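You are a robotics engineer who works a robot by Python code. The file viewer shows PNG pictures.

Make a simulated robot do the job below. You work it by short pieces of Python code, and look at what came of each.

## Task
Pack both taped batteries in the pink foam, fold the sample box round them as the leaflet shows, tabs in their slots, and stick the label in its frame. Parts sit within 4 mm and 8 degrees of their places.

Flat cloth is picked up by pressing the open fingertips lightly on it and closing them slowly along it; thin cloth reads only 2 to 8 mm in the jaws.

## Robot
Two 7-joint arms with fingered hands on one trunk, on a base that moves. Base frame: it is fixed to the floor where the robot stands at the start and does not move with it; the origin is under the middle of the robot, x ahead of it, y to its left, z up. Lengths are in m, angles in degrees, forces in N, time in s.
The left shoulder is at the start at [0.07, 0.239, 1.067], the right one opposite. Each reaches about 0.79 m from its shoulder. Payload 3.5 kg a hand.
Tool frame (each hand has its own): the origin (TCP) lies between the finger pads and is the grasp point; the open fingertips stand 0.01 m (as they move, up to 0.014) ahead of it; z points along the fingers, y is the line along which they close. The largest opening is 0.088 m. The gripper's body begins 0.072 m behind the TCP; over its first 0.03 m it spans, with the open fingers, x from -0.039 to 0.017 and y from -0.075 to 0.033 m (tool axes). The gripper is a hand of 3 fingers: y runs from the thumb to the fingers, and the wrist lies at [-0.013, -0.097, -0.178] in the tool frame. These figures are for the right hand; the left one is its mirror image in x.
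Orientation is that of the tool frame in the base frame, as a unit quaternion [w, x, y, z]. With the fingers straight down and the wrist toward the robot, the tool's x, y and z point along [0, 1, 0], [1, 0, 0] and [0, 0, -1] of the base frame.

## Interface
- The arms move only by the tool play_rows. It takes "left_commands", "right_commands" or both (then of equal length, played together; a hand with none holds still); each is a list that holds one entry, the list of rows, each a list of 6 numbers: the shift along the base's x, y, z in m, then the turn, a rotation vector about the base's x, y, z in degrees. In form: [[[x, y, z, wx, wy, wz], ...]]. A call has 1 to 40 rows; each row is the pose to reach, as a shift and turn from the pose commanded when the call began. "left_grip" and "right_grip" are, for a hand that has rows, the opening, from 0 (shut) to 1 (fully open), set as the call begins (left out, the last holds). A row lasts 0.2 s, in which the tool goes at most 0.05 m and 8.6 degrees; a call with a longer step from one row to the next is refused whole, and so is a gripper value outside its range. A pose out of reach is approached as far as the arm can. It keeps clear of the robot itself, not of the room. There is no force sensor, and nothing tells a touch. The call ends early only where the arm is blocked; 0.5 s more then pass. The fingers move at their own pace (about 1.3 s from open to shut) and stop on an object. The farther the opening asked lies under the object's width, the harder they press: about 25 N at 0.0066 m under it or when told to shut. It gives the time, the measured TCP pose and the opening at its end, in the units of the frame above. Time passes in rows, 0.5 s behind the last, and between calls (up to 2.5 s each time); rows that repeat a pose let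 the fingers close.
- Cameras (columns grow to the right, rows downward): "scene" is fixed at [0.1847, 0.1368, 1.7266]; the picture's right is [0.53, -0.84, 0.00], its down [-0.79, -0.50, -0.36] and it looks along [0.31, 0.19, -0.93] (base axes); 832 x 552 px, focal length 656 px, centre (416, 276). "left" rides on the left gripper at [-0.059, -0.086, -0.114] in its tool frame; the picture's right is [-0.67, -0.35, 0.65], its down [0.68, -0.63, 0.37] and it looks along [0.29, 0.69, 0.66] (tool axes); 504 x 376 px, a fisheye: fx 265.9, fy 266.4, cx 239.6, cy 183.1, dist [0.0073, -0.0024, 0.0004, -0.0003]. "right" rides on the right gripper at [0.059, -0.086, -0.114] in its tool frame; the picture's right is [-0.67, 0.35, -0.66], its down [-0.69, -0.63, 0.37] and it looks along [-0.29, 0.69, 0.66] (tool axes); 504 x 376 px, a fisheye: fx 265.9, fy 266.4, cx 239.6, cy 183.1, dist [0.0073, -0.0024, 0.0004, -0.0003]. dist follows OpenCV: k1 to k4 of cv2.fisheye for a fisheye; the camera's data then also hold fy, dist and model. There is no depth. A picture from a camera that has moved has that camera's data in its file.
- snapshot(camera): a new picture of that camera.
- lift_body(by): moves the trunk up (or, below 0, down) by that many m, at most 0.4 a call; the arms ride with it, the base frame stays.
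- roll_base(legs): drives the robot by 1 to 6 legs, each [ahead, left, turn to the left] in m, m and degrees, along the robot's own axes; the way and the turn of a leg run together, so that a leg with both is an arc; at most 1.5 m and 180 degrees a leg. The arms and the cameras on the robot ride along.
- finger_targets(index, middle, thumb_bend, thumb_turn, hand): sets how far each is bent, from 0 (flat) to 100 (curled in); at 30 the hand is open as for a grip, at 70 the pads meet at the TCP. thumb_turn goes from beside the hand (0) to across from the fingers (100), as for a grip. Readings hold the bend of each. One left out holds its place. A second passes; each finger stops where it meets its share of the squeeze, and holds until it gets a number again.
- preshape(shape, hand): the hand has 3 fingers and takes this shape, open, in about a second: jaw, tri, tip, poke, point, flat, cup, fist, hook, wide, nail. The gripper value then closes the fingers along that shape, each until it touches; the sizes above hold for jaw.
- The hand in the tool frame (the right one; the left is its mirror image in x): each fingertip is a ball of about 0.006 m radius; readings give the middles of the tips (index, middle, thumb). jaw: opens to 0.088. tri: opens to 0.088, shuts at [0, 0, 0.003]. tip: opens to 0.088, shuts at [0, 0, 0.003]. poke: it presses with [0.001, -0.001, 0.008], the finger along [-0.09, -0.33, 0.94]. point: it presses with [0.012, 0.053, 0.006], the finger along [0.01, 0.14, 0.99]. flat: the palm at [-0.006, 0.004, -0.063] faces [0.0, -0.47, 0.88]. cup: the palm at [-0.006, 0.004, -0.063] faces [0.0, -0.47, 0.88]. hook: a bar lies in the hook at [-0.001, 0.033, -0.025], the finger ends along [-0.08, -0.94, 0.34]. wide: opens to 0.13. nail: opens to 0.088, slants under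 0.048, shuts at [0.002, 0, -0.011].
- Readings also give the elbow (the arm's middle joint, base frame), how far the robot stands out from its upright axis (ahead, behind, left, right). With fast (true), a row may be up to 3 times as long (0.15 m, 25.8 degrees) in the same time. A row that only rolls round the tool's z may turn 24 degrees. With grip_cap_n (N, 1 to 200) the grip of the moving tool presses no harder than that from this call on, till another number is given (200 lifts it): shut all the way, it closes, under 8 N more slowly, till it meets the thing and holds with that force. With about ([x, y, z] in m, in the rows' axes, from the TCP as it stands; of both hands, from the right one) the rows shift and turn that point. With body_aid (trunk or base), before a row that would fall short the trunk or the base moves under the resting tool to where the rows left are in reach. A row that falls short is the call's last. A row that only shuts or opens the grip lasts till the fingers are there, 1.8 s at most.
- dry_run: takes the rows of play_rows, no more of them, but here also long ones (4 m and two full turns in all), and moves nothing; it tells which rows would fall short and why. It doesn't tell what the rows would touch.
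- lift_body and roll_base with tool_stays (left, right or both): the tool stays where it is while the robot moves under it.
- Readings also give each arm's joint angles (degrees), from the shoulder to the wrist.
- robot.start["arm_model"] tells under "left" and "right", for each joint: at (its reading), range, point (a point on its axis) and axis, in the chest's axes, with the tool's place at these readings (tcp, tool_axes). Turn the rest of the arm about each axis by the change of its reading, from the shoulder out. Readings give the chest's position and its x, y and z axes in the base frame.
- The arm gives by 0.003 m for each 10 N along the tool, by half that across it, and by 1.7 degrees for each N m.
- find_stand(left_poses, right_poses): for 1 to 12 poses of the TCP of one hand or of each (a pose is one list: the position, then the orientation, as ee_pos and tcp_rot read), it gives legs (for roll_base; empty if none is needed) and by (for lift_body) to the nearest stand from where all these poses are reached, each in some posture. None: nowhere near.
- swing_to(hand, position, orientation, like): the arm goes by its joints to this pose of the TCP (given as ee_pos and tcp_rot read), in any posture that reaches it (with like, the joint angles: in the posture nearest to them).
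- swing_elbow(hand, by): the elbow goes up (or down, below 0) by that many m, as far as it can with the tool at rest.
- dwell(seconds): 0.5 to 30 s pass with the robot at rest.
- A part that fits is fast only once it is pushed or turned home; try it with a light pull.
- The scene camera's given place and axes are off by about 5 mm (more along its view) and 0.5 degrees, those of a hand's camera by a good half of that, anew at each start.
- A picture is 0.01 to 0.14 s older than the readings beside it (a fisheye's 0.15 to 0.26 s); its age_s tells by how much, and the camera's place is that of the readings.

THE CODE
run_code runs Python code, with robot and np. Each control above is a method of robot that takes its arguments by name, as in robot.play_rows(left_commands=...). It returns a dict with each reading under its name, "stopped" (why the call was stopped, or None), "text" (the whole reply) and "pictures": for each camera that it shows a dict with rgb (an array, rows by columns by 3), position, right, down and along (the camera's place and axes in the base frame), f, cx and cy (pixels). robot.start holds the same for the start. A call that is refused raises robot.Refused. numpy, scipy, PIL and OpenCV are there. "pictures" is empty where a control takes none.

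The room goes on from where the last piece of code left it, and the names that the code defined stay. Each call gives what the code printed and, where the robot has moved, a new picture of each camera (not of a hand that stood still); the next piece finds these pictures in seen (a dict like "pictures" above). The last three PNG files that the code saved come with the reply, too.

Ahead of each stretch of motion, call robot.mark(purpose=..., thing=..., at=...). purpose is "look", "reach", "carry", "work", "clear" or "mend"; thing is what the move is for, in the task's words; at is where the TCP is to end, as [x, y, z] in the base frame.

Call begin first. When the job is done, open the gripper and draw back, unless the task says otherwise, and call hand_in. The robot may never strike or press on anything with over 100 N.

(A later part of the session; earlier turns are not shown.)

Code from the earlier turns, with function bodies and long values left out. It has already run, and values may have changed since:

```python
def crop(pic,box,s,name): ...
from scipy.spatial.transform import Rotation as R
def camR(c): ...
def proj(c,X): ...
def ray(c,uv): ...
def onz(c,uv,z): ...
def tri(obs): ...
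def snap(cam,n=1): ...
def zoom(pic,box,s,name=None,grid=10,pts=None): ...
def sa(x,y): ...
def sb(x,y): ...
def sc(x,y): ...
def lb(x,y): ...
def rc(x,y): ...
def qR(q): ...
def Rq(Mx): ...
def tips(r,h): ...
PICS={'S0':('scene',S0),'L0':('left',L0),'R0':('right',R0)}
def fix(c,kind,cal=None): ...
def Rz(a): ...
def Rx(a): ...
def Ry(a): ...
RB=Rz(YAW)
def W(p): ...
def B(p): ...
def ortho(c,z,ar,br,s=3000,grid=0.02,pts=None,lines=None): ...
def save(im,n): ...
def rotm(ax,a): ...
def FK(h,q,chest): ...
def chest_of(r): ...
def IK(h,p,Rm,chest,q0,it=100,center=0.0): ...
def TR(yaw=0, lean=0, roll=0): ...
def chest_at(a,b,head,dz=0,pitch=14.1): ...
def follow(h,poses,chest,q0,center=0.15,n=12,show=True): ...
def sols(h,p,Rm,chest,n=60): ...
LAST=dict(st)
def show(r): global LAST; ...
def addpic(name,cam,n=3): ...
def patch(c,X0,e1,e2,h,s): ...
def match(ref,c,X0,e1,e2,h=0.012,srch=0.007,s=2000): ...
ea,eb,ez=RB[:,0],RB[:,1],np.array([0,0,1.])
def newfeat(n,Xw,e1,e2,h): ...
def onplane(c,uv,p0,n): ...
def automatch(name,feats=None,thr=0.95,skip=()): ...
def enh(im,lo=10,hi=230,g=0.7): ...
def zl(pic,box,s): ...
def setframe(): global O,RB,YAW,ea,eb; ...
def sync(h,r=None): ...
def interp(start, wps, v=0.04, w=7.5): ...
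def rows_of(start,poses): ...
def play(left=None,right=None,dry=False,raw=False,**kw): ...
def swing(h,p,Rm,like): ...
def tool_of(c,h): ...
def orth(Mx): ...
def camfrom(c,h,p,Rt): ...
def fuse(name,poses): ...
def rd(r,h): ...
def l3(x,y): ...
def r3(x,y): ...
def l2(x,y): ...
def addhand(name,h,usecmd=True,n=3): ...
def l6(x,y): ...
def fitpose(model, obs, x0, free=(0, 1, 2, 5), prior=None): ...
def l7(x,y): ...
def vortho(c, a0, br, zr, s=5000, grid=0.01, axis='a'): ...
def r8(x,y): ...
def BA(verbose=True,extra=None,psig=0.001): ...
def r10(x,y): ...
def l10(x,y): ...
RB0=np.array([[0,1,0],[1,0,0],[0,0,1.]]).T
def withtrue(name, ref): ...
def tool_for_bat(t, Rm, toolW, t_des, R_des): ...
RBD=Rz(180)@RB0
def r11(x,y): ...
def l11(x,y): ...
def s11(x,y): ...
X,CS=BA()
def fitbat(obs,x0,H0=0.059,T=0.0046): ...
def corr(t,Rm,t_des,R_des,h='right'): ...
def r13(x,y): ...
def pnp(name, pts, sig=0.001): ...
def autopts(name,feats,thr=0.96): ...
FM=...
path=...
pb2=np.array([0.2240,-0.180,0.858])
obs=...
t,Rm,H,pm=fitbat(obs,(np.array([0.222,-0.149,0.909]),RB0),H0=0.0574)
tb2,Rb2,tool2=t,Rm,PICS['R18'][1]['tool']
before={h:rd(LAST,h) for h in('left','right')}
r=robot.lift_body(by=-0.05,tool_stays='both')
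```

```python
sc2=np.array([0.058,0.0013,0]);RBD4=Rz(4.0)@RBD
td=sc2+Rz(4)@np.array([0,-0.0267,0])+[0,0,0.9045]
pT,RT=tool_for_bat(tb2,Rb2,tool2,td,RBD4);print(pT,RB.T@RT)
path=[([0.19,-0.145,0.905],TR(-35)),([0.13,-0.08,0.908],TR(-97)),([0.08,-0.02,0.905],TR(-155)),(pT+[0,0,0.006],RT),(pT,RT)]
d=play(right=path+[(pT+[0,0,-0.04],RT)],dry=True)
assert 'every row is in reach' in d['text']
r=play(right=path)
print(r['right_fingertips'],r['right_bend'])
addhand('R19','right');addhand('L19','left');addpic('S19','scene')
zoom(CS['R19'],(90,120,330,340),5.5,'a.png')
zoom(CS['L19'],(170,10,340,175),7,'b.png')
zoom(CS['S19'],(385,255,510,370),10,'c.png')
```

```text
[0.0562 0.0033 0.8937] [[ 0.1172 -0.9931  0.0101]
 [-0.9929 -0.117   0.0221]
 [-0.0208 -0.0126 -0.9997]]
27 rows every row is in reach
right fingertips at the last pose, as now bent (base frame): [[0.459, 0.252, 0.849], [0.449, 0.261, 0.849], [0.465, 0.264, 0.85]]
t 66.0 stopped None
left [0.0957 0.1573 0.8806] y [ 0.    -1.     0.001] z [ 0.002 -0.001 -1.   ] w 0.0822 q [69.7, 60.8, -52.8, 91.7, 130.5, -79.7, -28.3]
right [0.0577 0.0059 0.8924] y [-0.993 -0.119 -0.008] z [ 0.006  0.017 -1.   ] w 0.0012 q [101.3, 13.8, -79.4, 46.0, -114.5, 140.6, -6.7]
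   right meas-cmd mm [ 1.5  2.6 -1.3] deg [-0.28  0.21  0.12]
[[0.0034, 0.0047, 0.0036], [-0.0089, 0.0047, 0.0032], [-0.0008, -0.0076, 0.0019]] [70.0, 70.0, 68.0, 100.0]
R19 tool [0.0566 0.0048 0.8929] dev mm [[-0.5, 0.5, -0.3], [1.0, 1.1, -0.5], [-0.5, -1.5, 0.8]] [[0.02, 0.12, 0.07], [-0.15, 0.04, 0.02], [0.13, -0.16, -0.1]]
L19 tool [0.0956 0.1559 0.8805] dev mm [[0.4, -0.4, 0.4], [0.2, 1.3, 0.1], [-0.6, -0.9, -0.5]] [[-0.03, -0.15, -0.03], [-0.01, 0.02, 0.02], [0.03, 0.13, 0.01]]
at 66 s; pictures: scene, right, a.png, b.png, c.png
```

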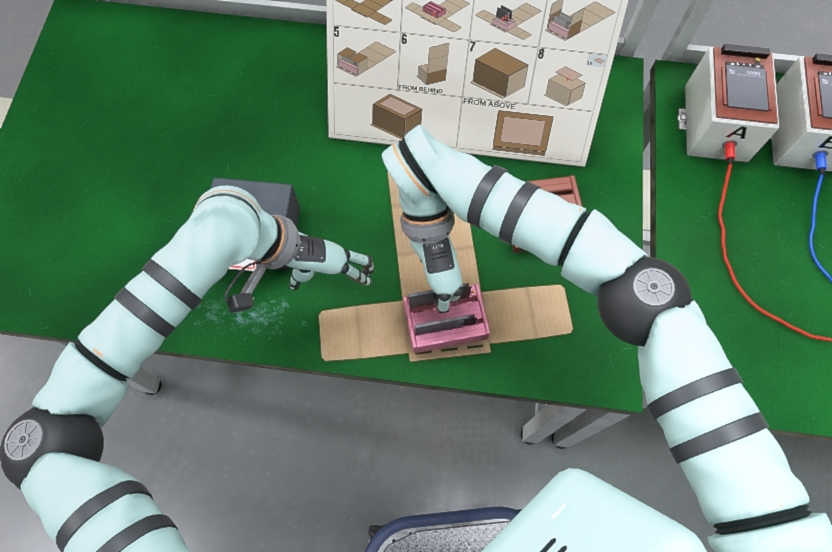

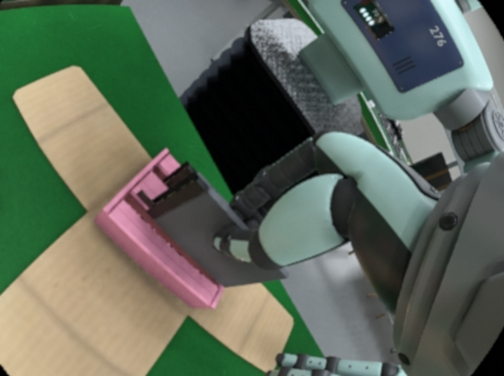

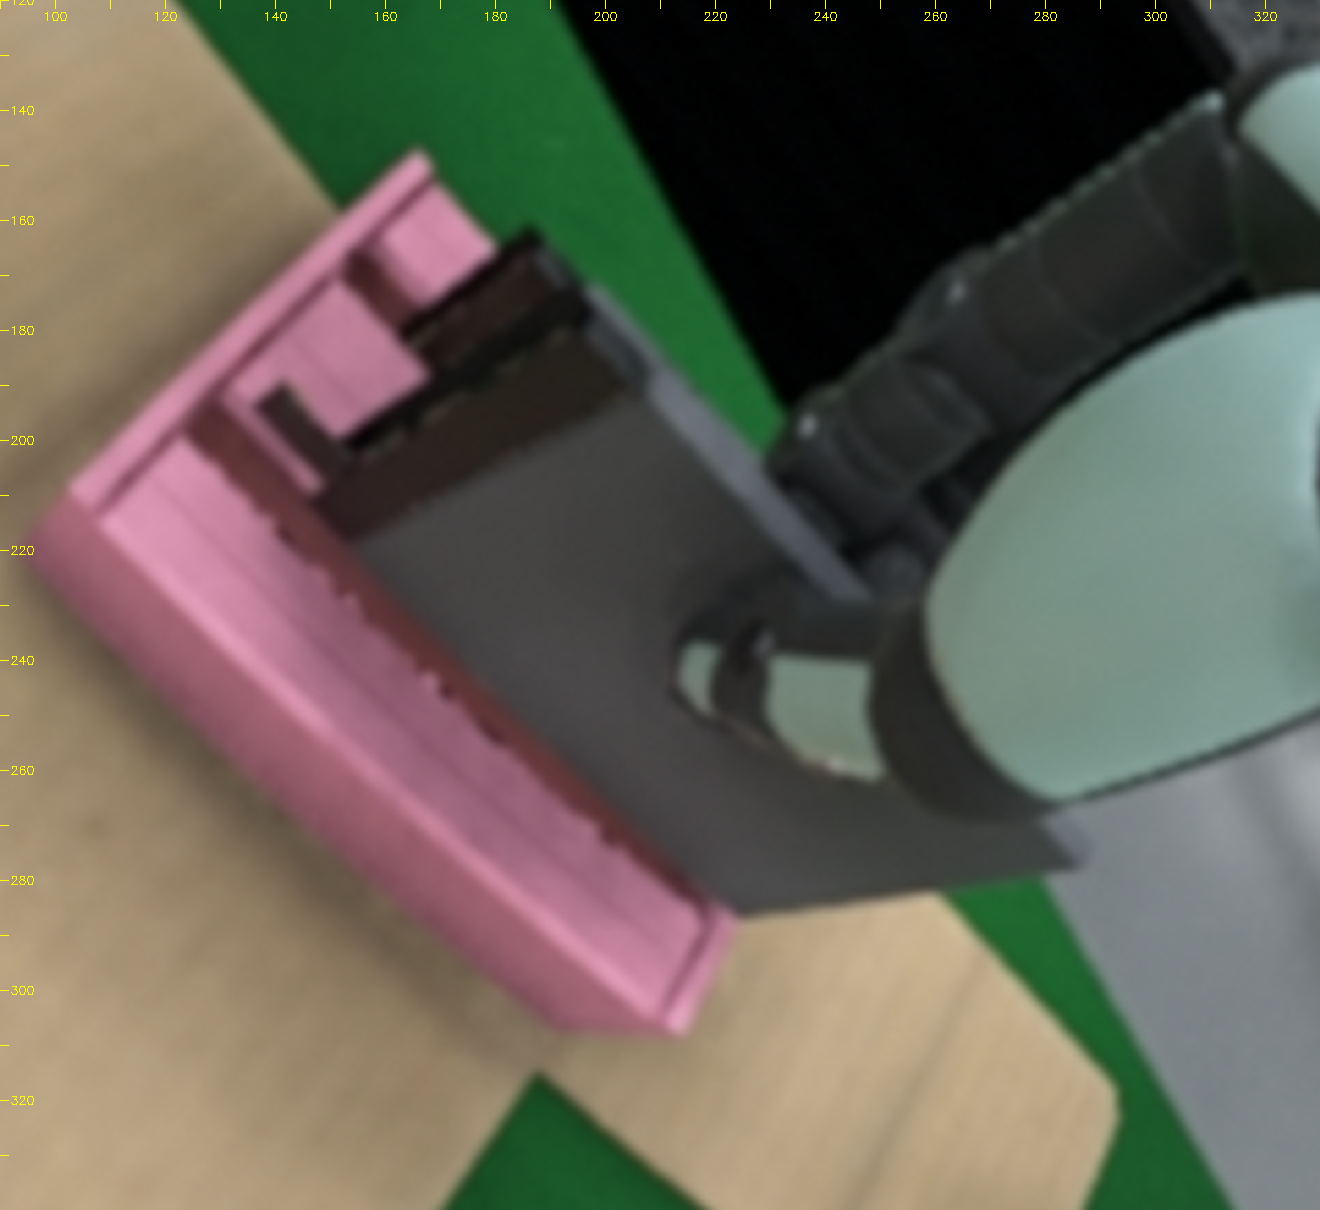

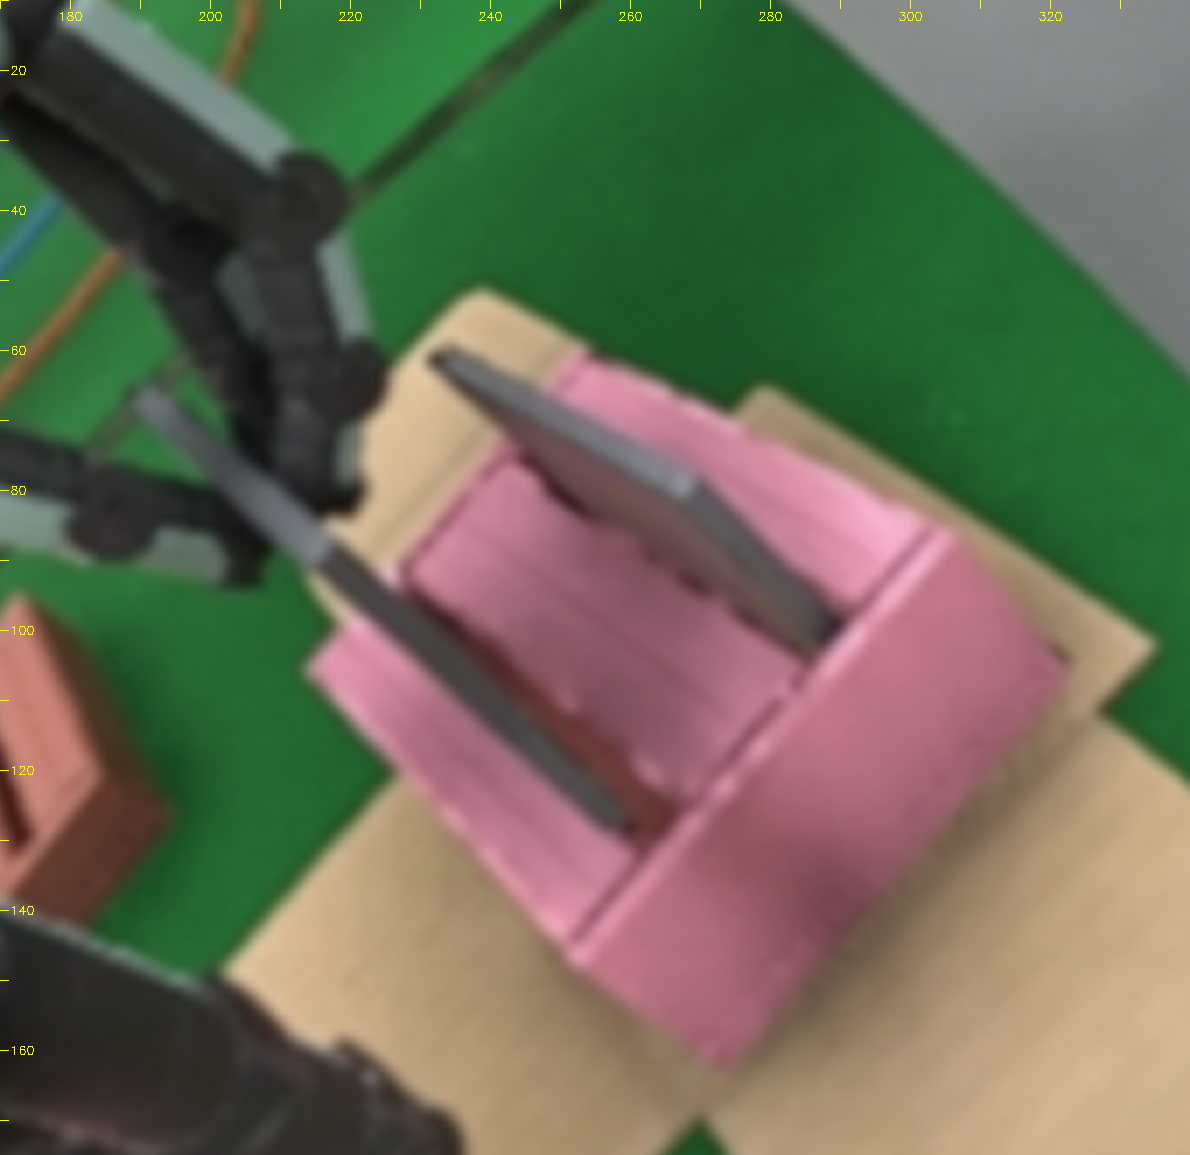

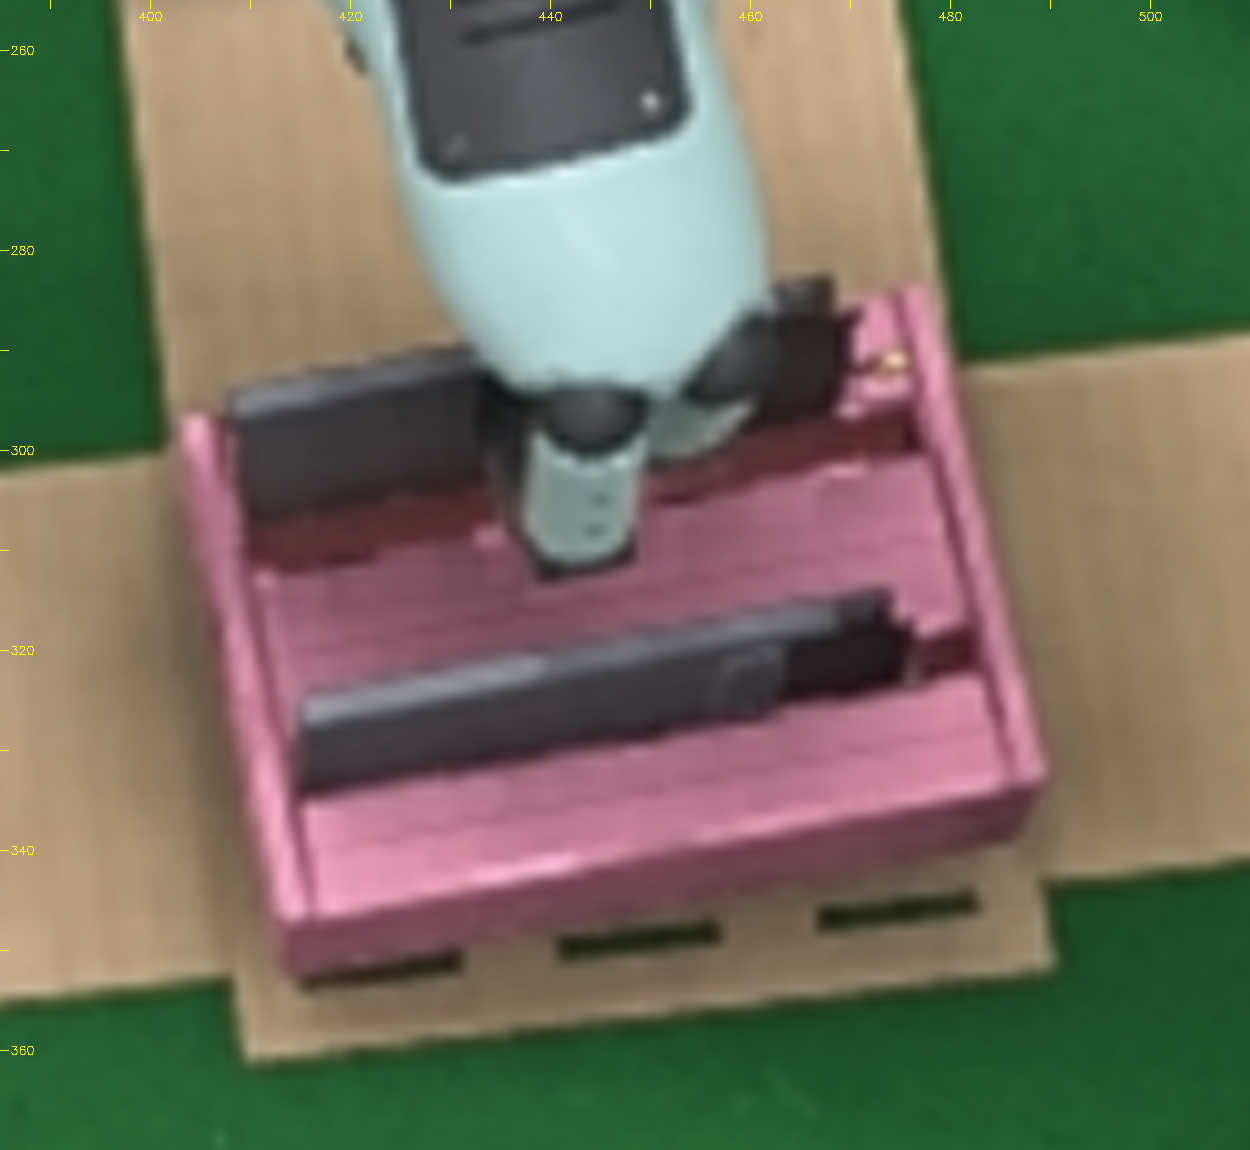

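```python
def r19(x,y): return (90+x/5.5,120+y/5.5)
withtrue('L19','L11')
ob=[(CS['S19'],n,s11(*uv)) for n,uv in dict(BLt=(182,417),BRt=(924,284),FRt=(1047,774),FLt=(279,919)).items()]+[(CS['L19'],n,l11(*uv)) for n,uv in dict(BRt=(302,668),BLt=(576,962),FLt=(948,530),BLb=(722,1070)).items()]
fp=fitpose(FM,ob,[0.042,0,0.8385,0,0,0]);print(fp)
fw=lambda n: W(fp[:3]+Rz(fp[5])@np.array(FM[n]))
pnp('R19',autopts('R19',['wRb','wRf'])+[(X['inL'],r19(538,1072)),(fw('FRt'),r19(418,146)),(fw('BLt'),r19(685,1036)),(fw('BRt'),r19(68,491))])
obs=[(CS['R19'],n,r19(*uv),.5) for n,uv in dict(topT=(657,380),fTt=(646,392),fTb=(352,545),fEb=(735,919),fEt=(1080,871)).items()]
obs+=[(CS['S19'],n,s11(*uv),.5) for n,uv in dict(topE=(230,405),bEb=(243,527),gold=(891,361)).items()]
obs+=[(CS['L19'],n,l11(*uv),.6) for n,uv in dict(topE=(322,553),botE=(622,826),topT=(143,398)).items()]
t,Rm,H,pm=fitbat(obs,(td,RBD4),H0=0.058)
print('wanted',fp[:3]+Rz(fp[5])@np.array([0.0168,-0.0265,0]),fp[5])
PW=W(t+np.array(list(pm.values()))@Rm.T)
zoom(CS['L19'],(170,10,340,175),7,'b.png',pts=proj(CS['L19'],PW))
```

```text
res [-0.1 -0.1  0.4 -0.5  0.2  0.3  0.3  0.2 -0.1  0.1 -0.5  0.4  1.  -0.5 -0.1  0.4]
[ 0.0417 -0.      0.8392  0.      0.      4.1849]
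R19 pnp shift [-0.7  1.3  1.9] res [-0.4  0.3  0.4  0.2  0.2  0.4  0.2  0.5  0.1 -1. ]
res [-0.2 -0.1 -0.1  0.9 -0.9  1.2  0.1  1.2 -0.2  1.2 -0.7  0.1  0.4  1.1  2.9  1.5  0.5 -1.2 -0.5 -2.1 -0.1 -2.3] H 0.0583
t [ 0.059  -0.0217  0.9061] rot deg [-2.08 -3.24 -0.29] sd [0.26 0.15 0.28 0.22 0.34 0.23 0.49]
{'botE': [0.0575, 0.051, 0.8449], 'tapeB': [0.0629, -0.0347, 0.8494], 'gold': [0.0628, -0.0438, 0.8615]}
wanted [ 0.0603 -0.0252  0.8392] 4.184863139617707
at 66 s; pictures: b.png
```

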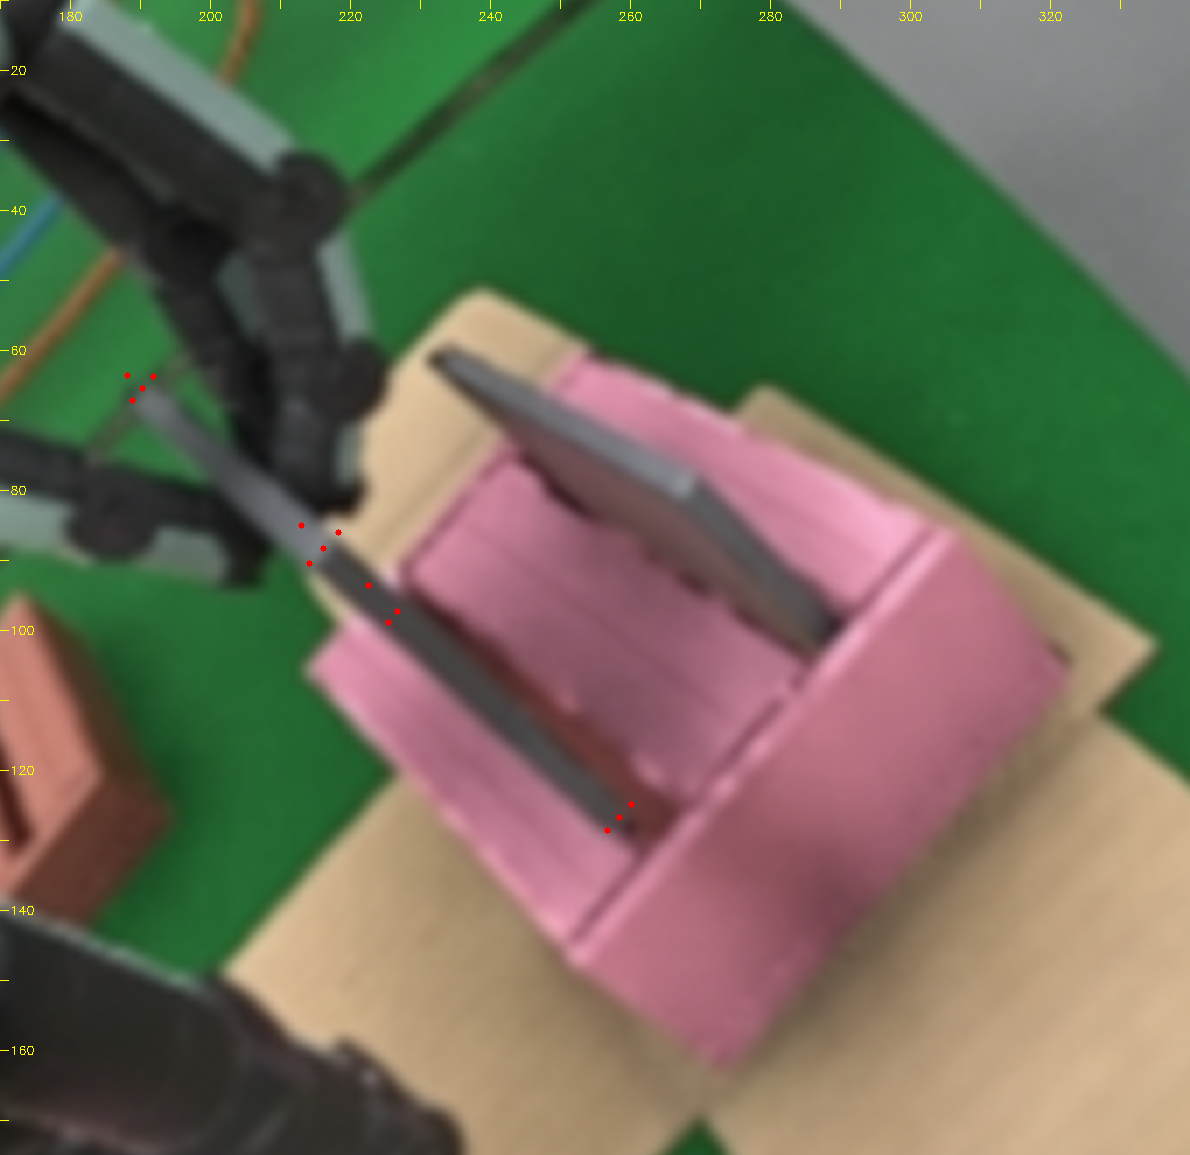

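```python
td=np.array([0.0600,-0.0252,0.8385+H]);p6,R6=corr(t,Rm,td,Rz(4.15)@RBD);print(p6)
r=play(right=[(p6+[0,0,0.005],R6,0.003),(p6,R6,0.0025)])
print(r['right_fingertips'],r['right_bend'])
addhand('R20','right');addhand('L20','left');addpic('S20','scene');withtrue('L20','L11')
zoom(CS['R20'],(90,120,330,340),5.5,'a.png')
save(np.hstack([vortho(CS[n],0.049,(-0.015,0.09),(0.79,0.92),6000,0.01,'b') for n in('L19','L20')]),'b.png')
zoom(CS['S20'],(385,255,510,370),10,'c.png')
```

```text
[0.0563 0.0002 0.8854]
t 67.9 stopped None
left [0.0956 0.157  0.8807] y [ 0.    -1.    -0.001] z [ 0.003  0.001 -1.   ] w 0.0822 q [69.7, 60.8, -52.8, 91.7, 130.5, -79.7, -28.3]
right [0.0556 0.0019 0.8828] y [-0.992 -0.12   0.044] z [-0.05   0.05  -0.997] w 0.0012 q [100.3, 13.3, -80.8, 43.1, -112.9, 142.1, -11.3]
   right meas-cmd mm [-0.7  1.8 -2.6] deg [-0.49  0.23 -0.3 ]
[[0.0034, 0.0047, 0.0036], [-0.0089, 0.0047, 0.0032], [-0.0008, -0.0076, 0.0019]] [70.0, 70.0, 68.0, 100.0]
R20 tool [0.0556 0.0014 0.884 ] dev mm [[-0.7, 0.8, -0.3], [-0.0, 0.5, -1.2], [0.7, -1.3, 1.5]] [[-0.1, 0.08, -0.06], [-0.2, 0.07, -0.12], [0.3, -0.15, 0.18]]
L20 tool [0.0955 0.1558 0.8806] dev mm [[0.4, -0.5, 0.4], [0.1, 1.2, 0.1], [-0.5, -0.8, -0.6]] [[-0.06, -0.14, -0.03], [0.06, -0.0, 0.02], [-0.01, 0.14, 0.01]]
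at 68 s; pictures: scene, right, a.png, b.png, c.png
```

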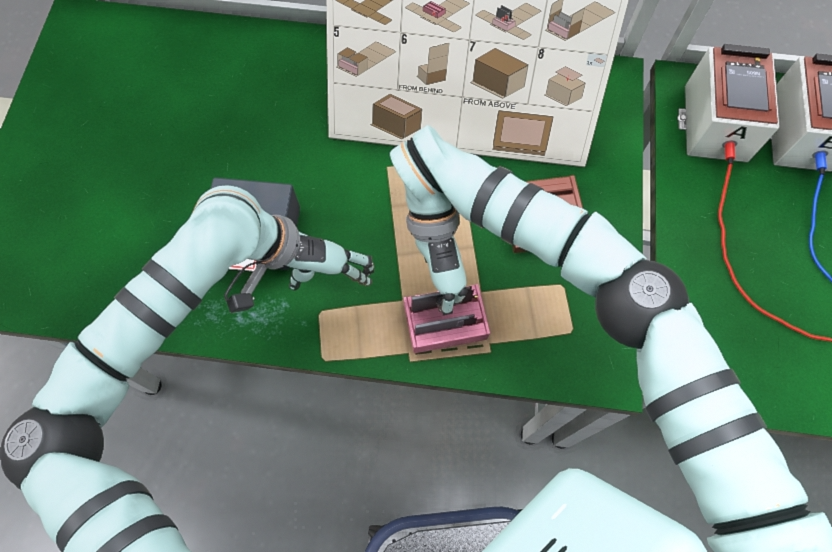

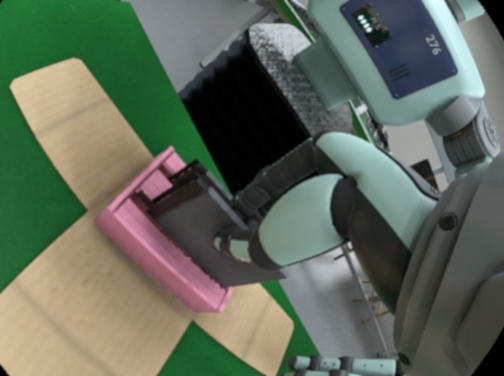

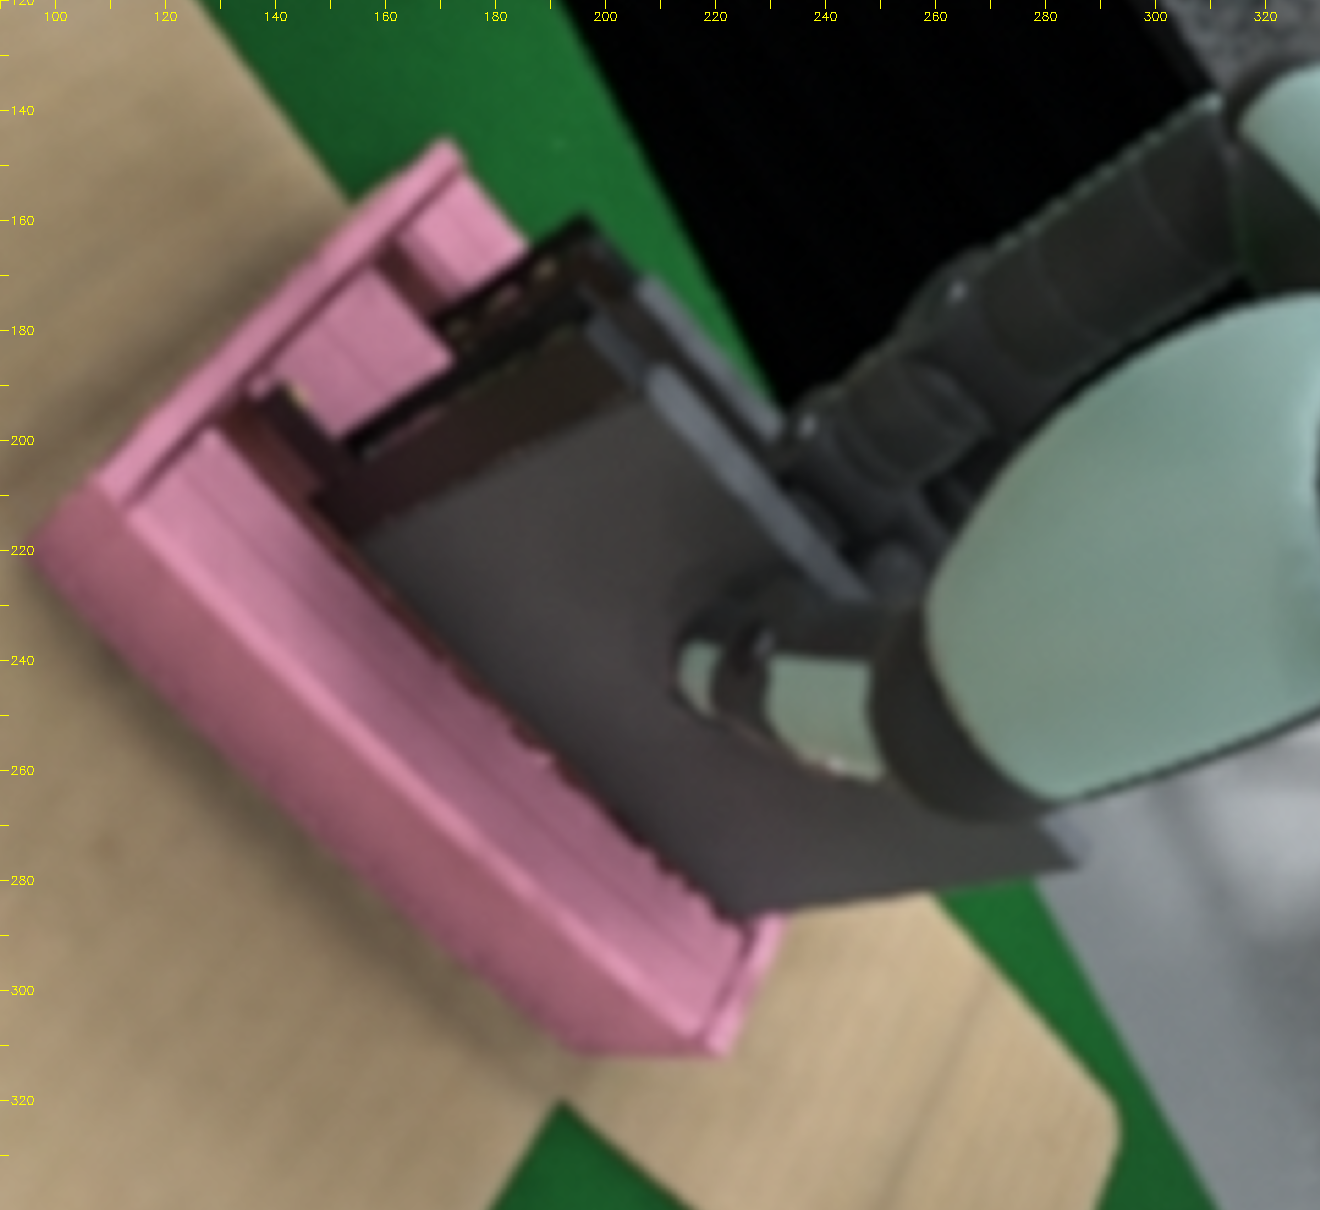

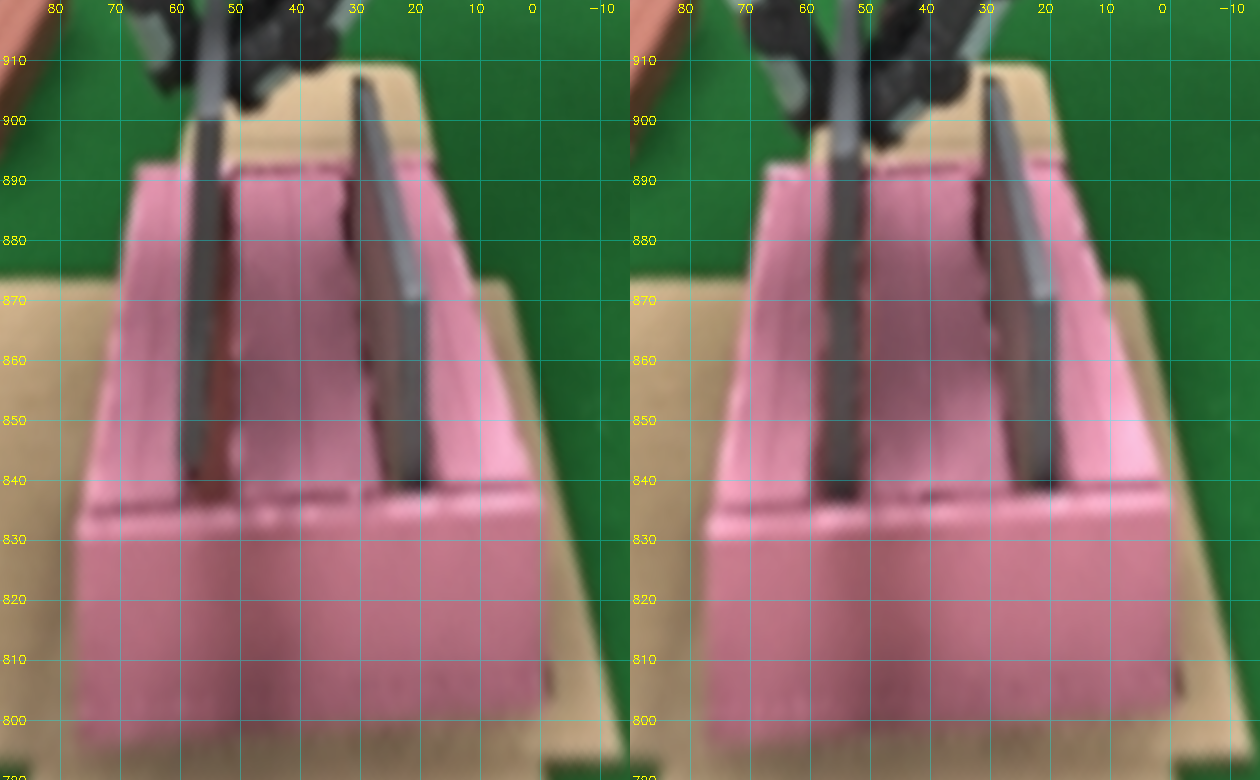

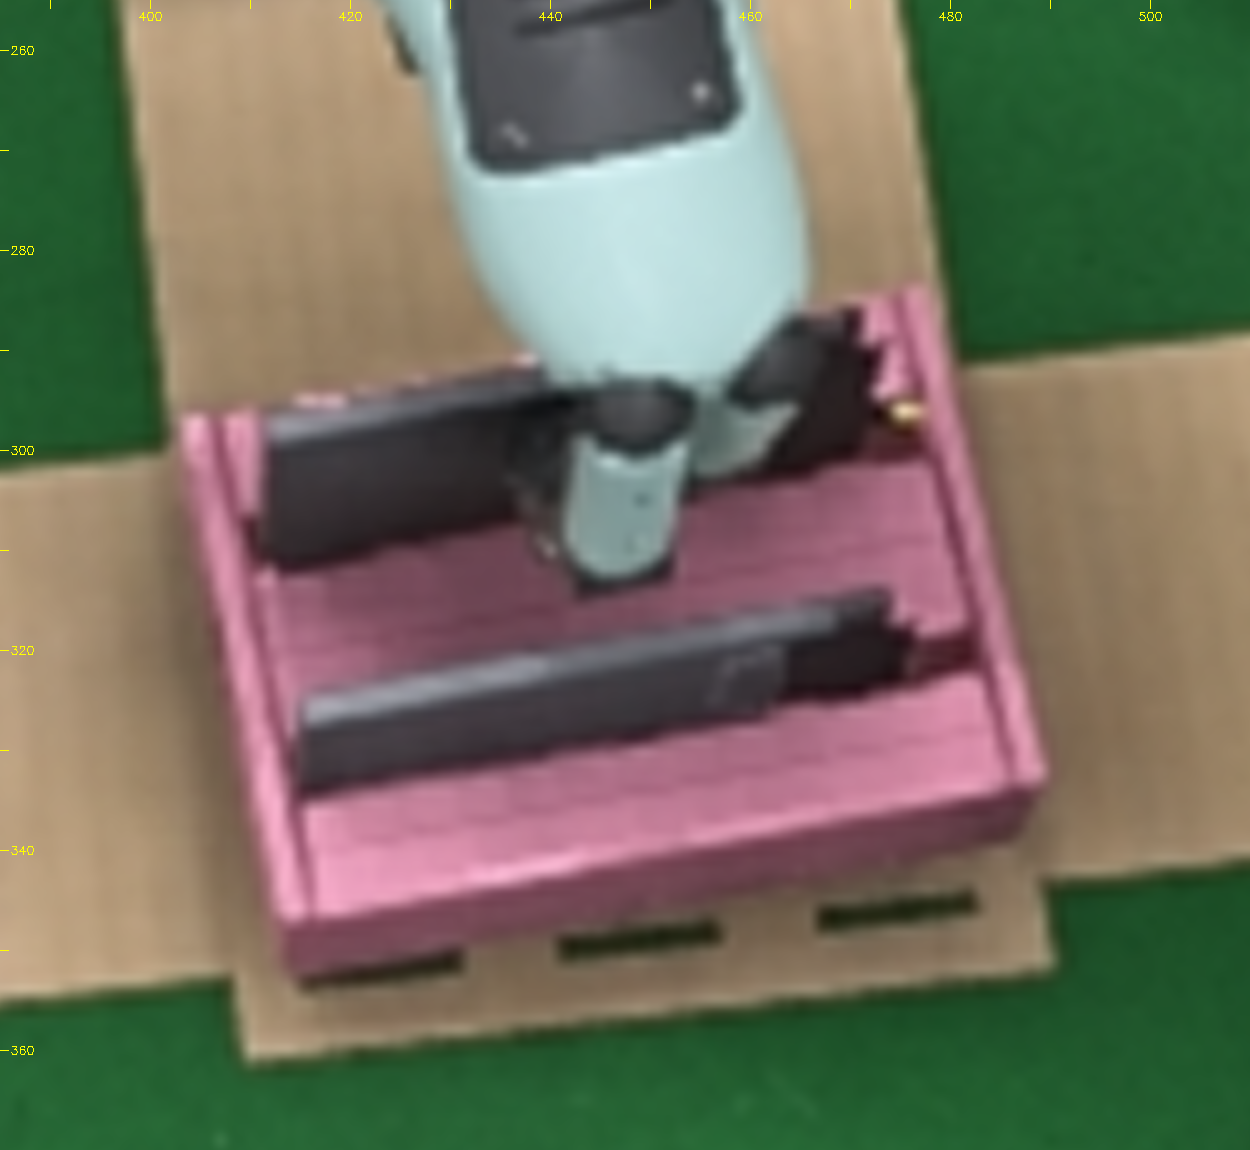

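```python
p7=p6+[0.0002,0.0008,-0.022];piv=np.array([0.0417,0.0,p7[2]])
p8=piv+Rz(-4.9)@(p7-piv)+[0.0003,0,-0.001];R8=Rz(-4.9)@R6
r=play(right=[(p6+[0.0002,0.0008,-0.003],R6,0.003),(p7,R6,0.004),((p7+p8)/2,Rz(-2.45)@R6),(p8,R8)])
print(r['right_fingertips'],r['right_bend'])
addhand('R21','right');addhand('L21','left');addpic('S21','scene');withtrue('L21','L11')
save(np.hstack([vortho(CS[n],0.049,(-0.015,0.09),(0.79,0.92),6000,0.01,'b') for n in('L11','L21')]),'b.png')
save(np.hstack([ortho(CS[n],0.8385,(-0.03,0.10),(-0.07,0.07),5000,grid=0.01) for n in('S10','S21')]),'c.png')
```

```text
t 70.1 stopped None
left [0.0956 0.1567 0.8807] y [-0.002 -1.    -0.003] z [ 0.003  0.003 -1.   ] w 0.0822 q [69.7, 60.8, -52.8, 91.7, 130.5, -79.7, -28.3]
right [0.0562 0.0013 0.8603] y [-0.998 -0.035  0.047] z [-0.049  0.058 -0.997] w 0.0011 q [96.7, 13.1, -78.0, 42.5, -112.4, 137.7, -4.9]
   right meas-cmd mm [-0.6  1.6 -2.1] deg [-0.23  0.45 -0.28]
[[0.0034, 0.0047, 0.0036], [-0.0089, 0.0047, 0.0032], [-0.0008, -0.0076, 0.0019]] [70.0, 70.0, 68.0, 100.0]
R21 tool [0.0564 0.0008 0.8612] dev mm [[-0.2, 0.6, -0.4], [-0.2, 0.5, -0.9], [0.4, -1.1, 1.3]] [[-0.01, 0.11, -0.02], [-0.11, 0.17, -0.13], [0.12, -0.28, 0.15]]
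L21 tool [0.0955 0.1556 0.8806] dev mm [[0.4, -0.6, 0.4], [0.1, 1.1, 0.1], [-0.5, -0.6, -0.6]] [[-0.09, -0.13, 0.0], [0.13, -0.03, -0.05], [-0.05, 0.16, 0.05]]
at 70 s; pictures: scene, right, b.png, c.png
```

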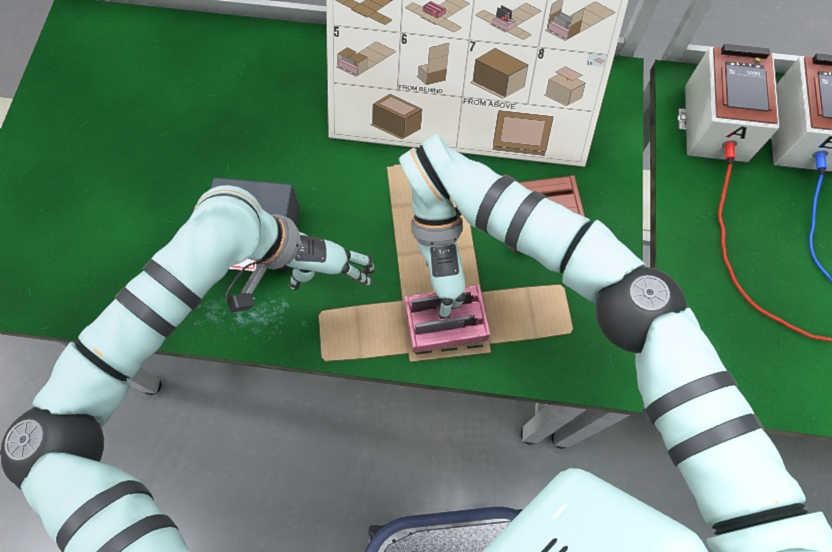

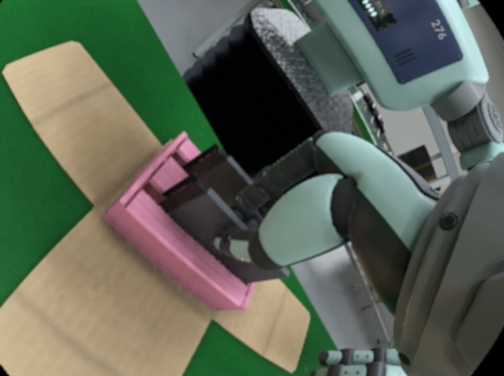

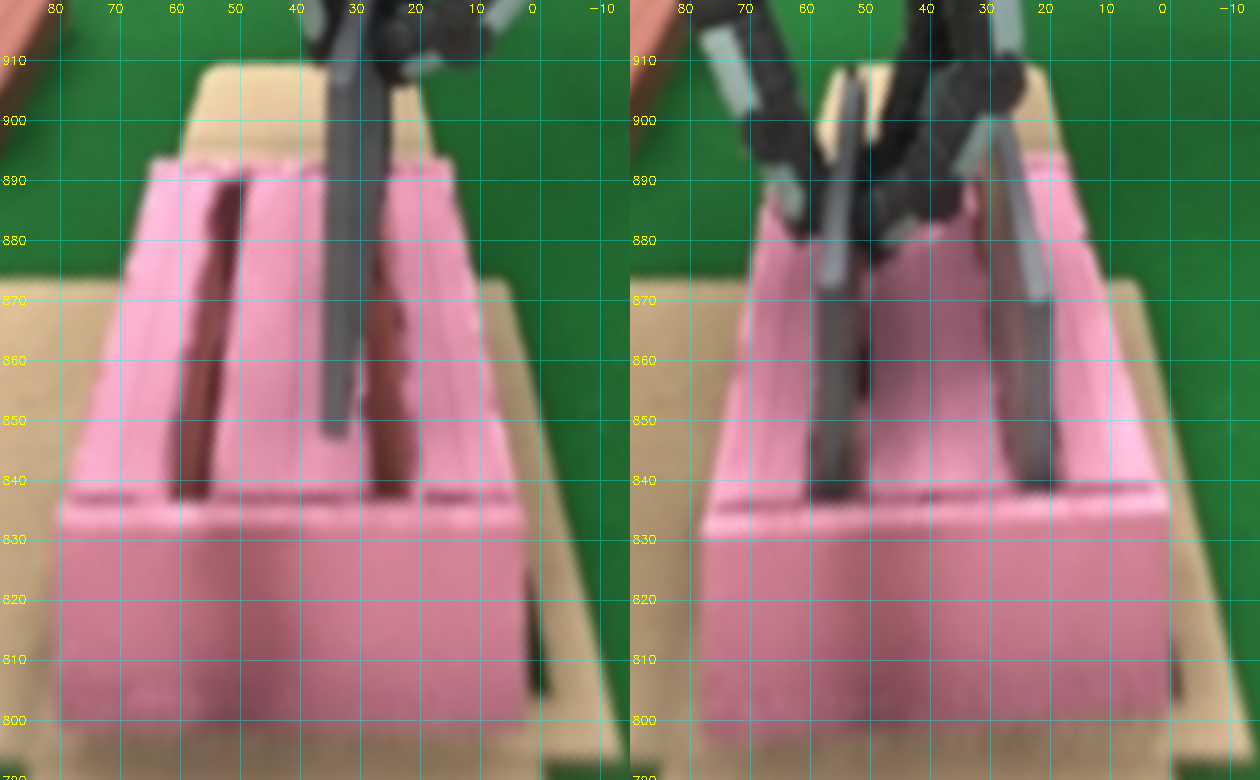

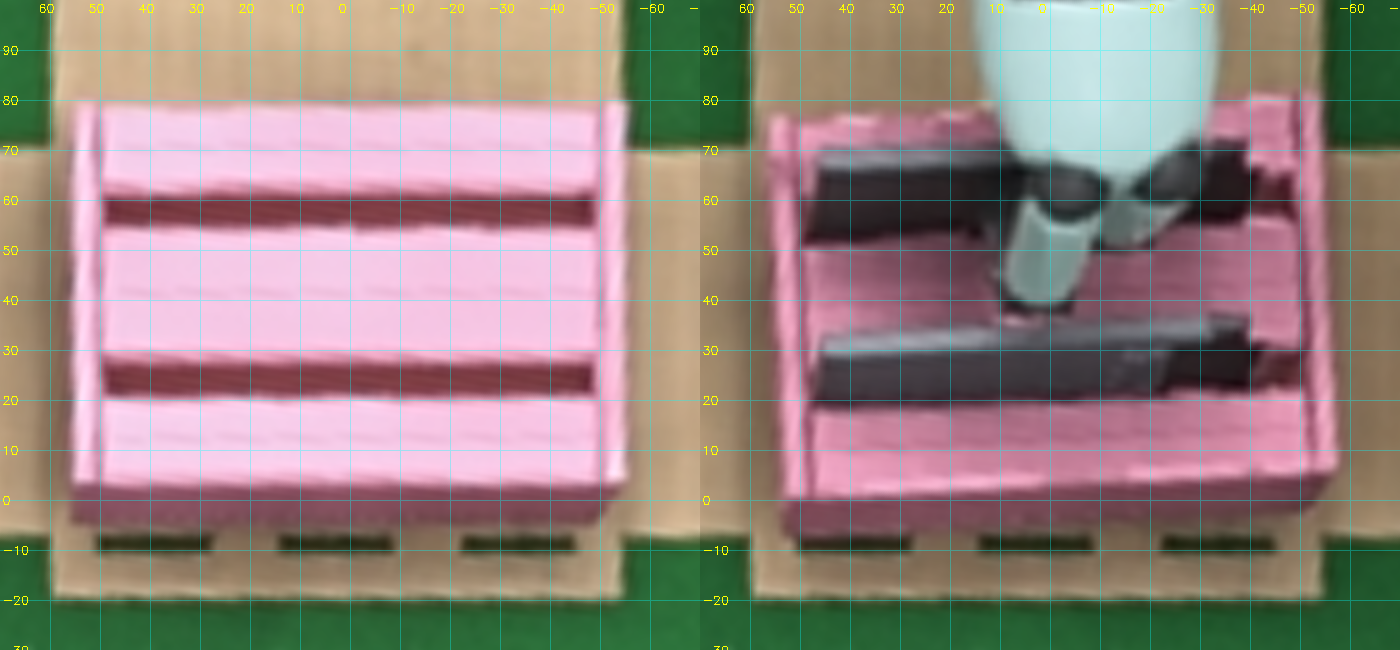

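```python
piv=np.array([0.041,0.0,p8[2]])
p9=piv+Rz(-3.0)@(p8-piv)+[0.0016,0.0006,0];R9=Rz(-3.0)@R8
r=play(right=[((p8+p9)/2,Rz(-1.5)@R8),(p9,R9),(p9+[0,0,-0.0025],R9)])
print(r['right_fingertips'],r['right_bend'])
addhand('L22','left');addpic('S22','scene');withtrue('L22','L11')
save(np.hstack([vortho(CS[n],0.049,(-0.015,0.09),(0.79,0.92),6000,0.01,'b') for n in('L11','L22')]),'b.png')
save(np.hstack([ortho(CS[n],0.8385,(-0.03,0.10),(-0.07,0.07),5000,grid=0.01) for n in('S10','S22')]),'c.png')
```

```text
t 71.0 stopped None
left [0.0956 0.1571 0.8806] y [ 0.    -1.    -0.001] z [ 0.003  0.001 -1.   ] w 0.0822 q [69.7, 60.8, -52.8, 91.7, 130.5, -79.7, -28.3]
right [0.0576 0.0008 0.8586] y [-0.999  0.009  0.05 ] z [-0.05   0.054 -0.997] w 0.0011 q [95.8, 13.5, -76.7, 42.5, -112.1, 136.5, -2.0]
   right meas-cmd mm [-0.8  1.3 -1.3] deg [-0.57  0.64  0.22]
[[0.0034, 0.0047, 0.0036], [-0.0089, 0.0047, 0.0032], [-0.0008, -0.0076, 0.0019]] [70.0, 70.0, 68.0, 100.0]
L22 tool [0.0955 0.1558 0.8805] dev mm [[0.3, -0.5, 0.4], [0.1, 1.3, 0.1], [-0.5, -0.8, -0.5]] [[-0.06, -0.14, -0.03], [0.07, -0.0, 0.02], [-0.0, 0.14, 0.01]]
at 71 s; pictures: scene, b.png, c.png
```

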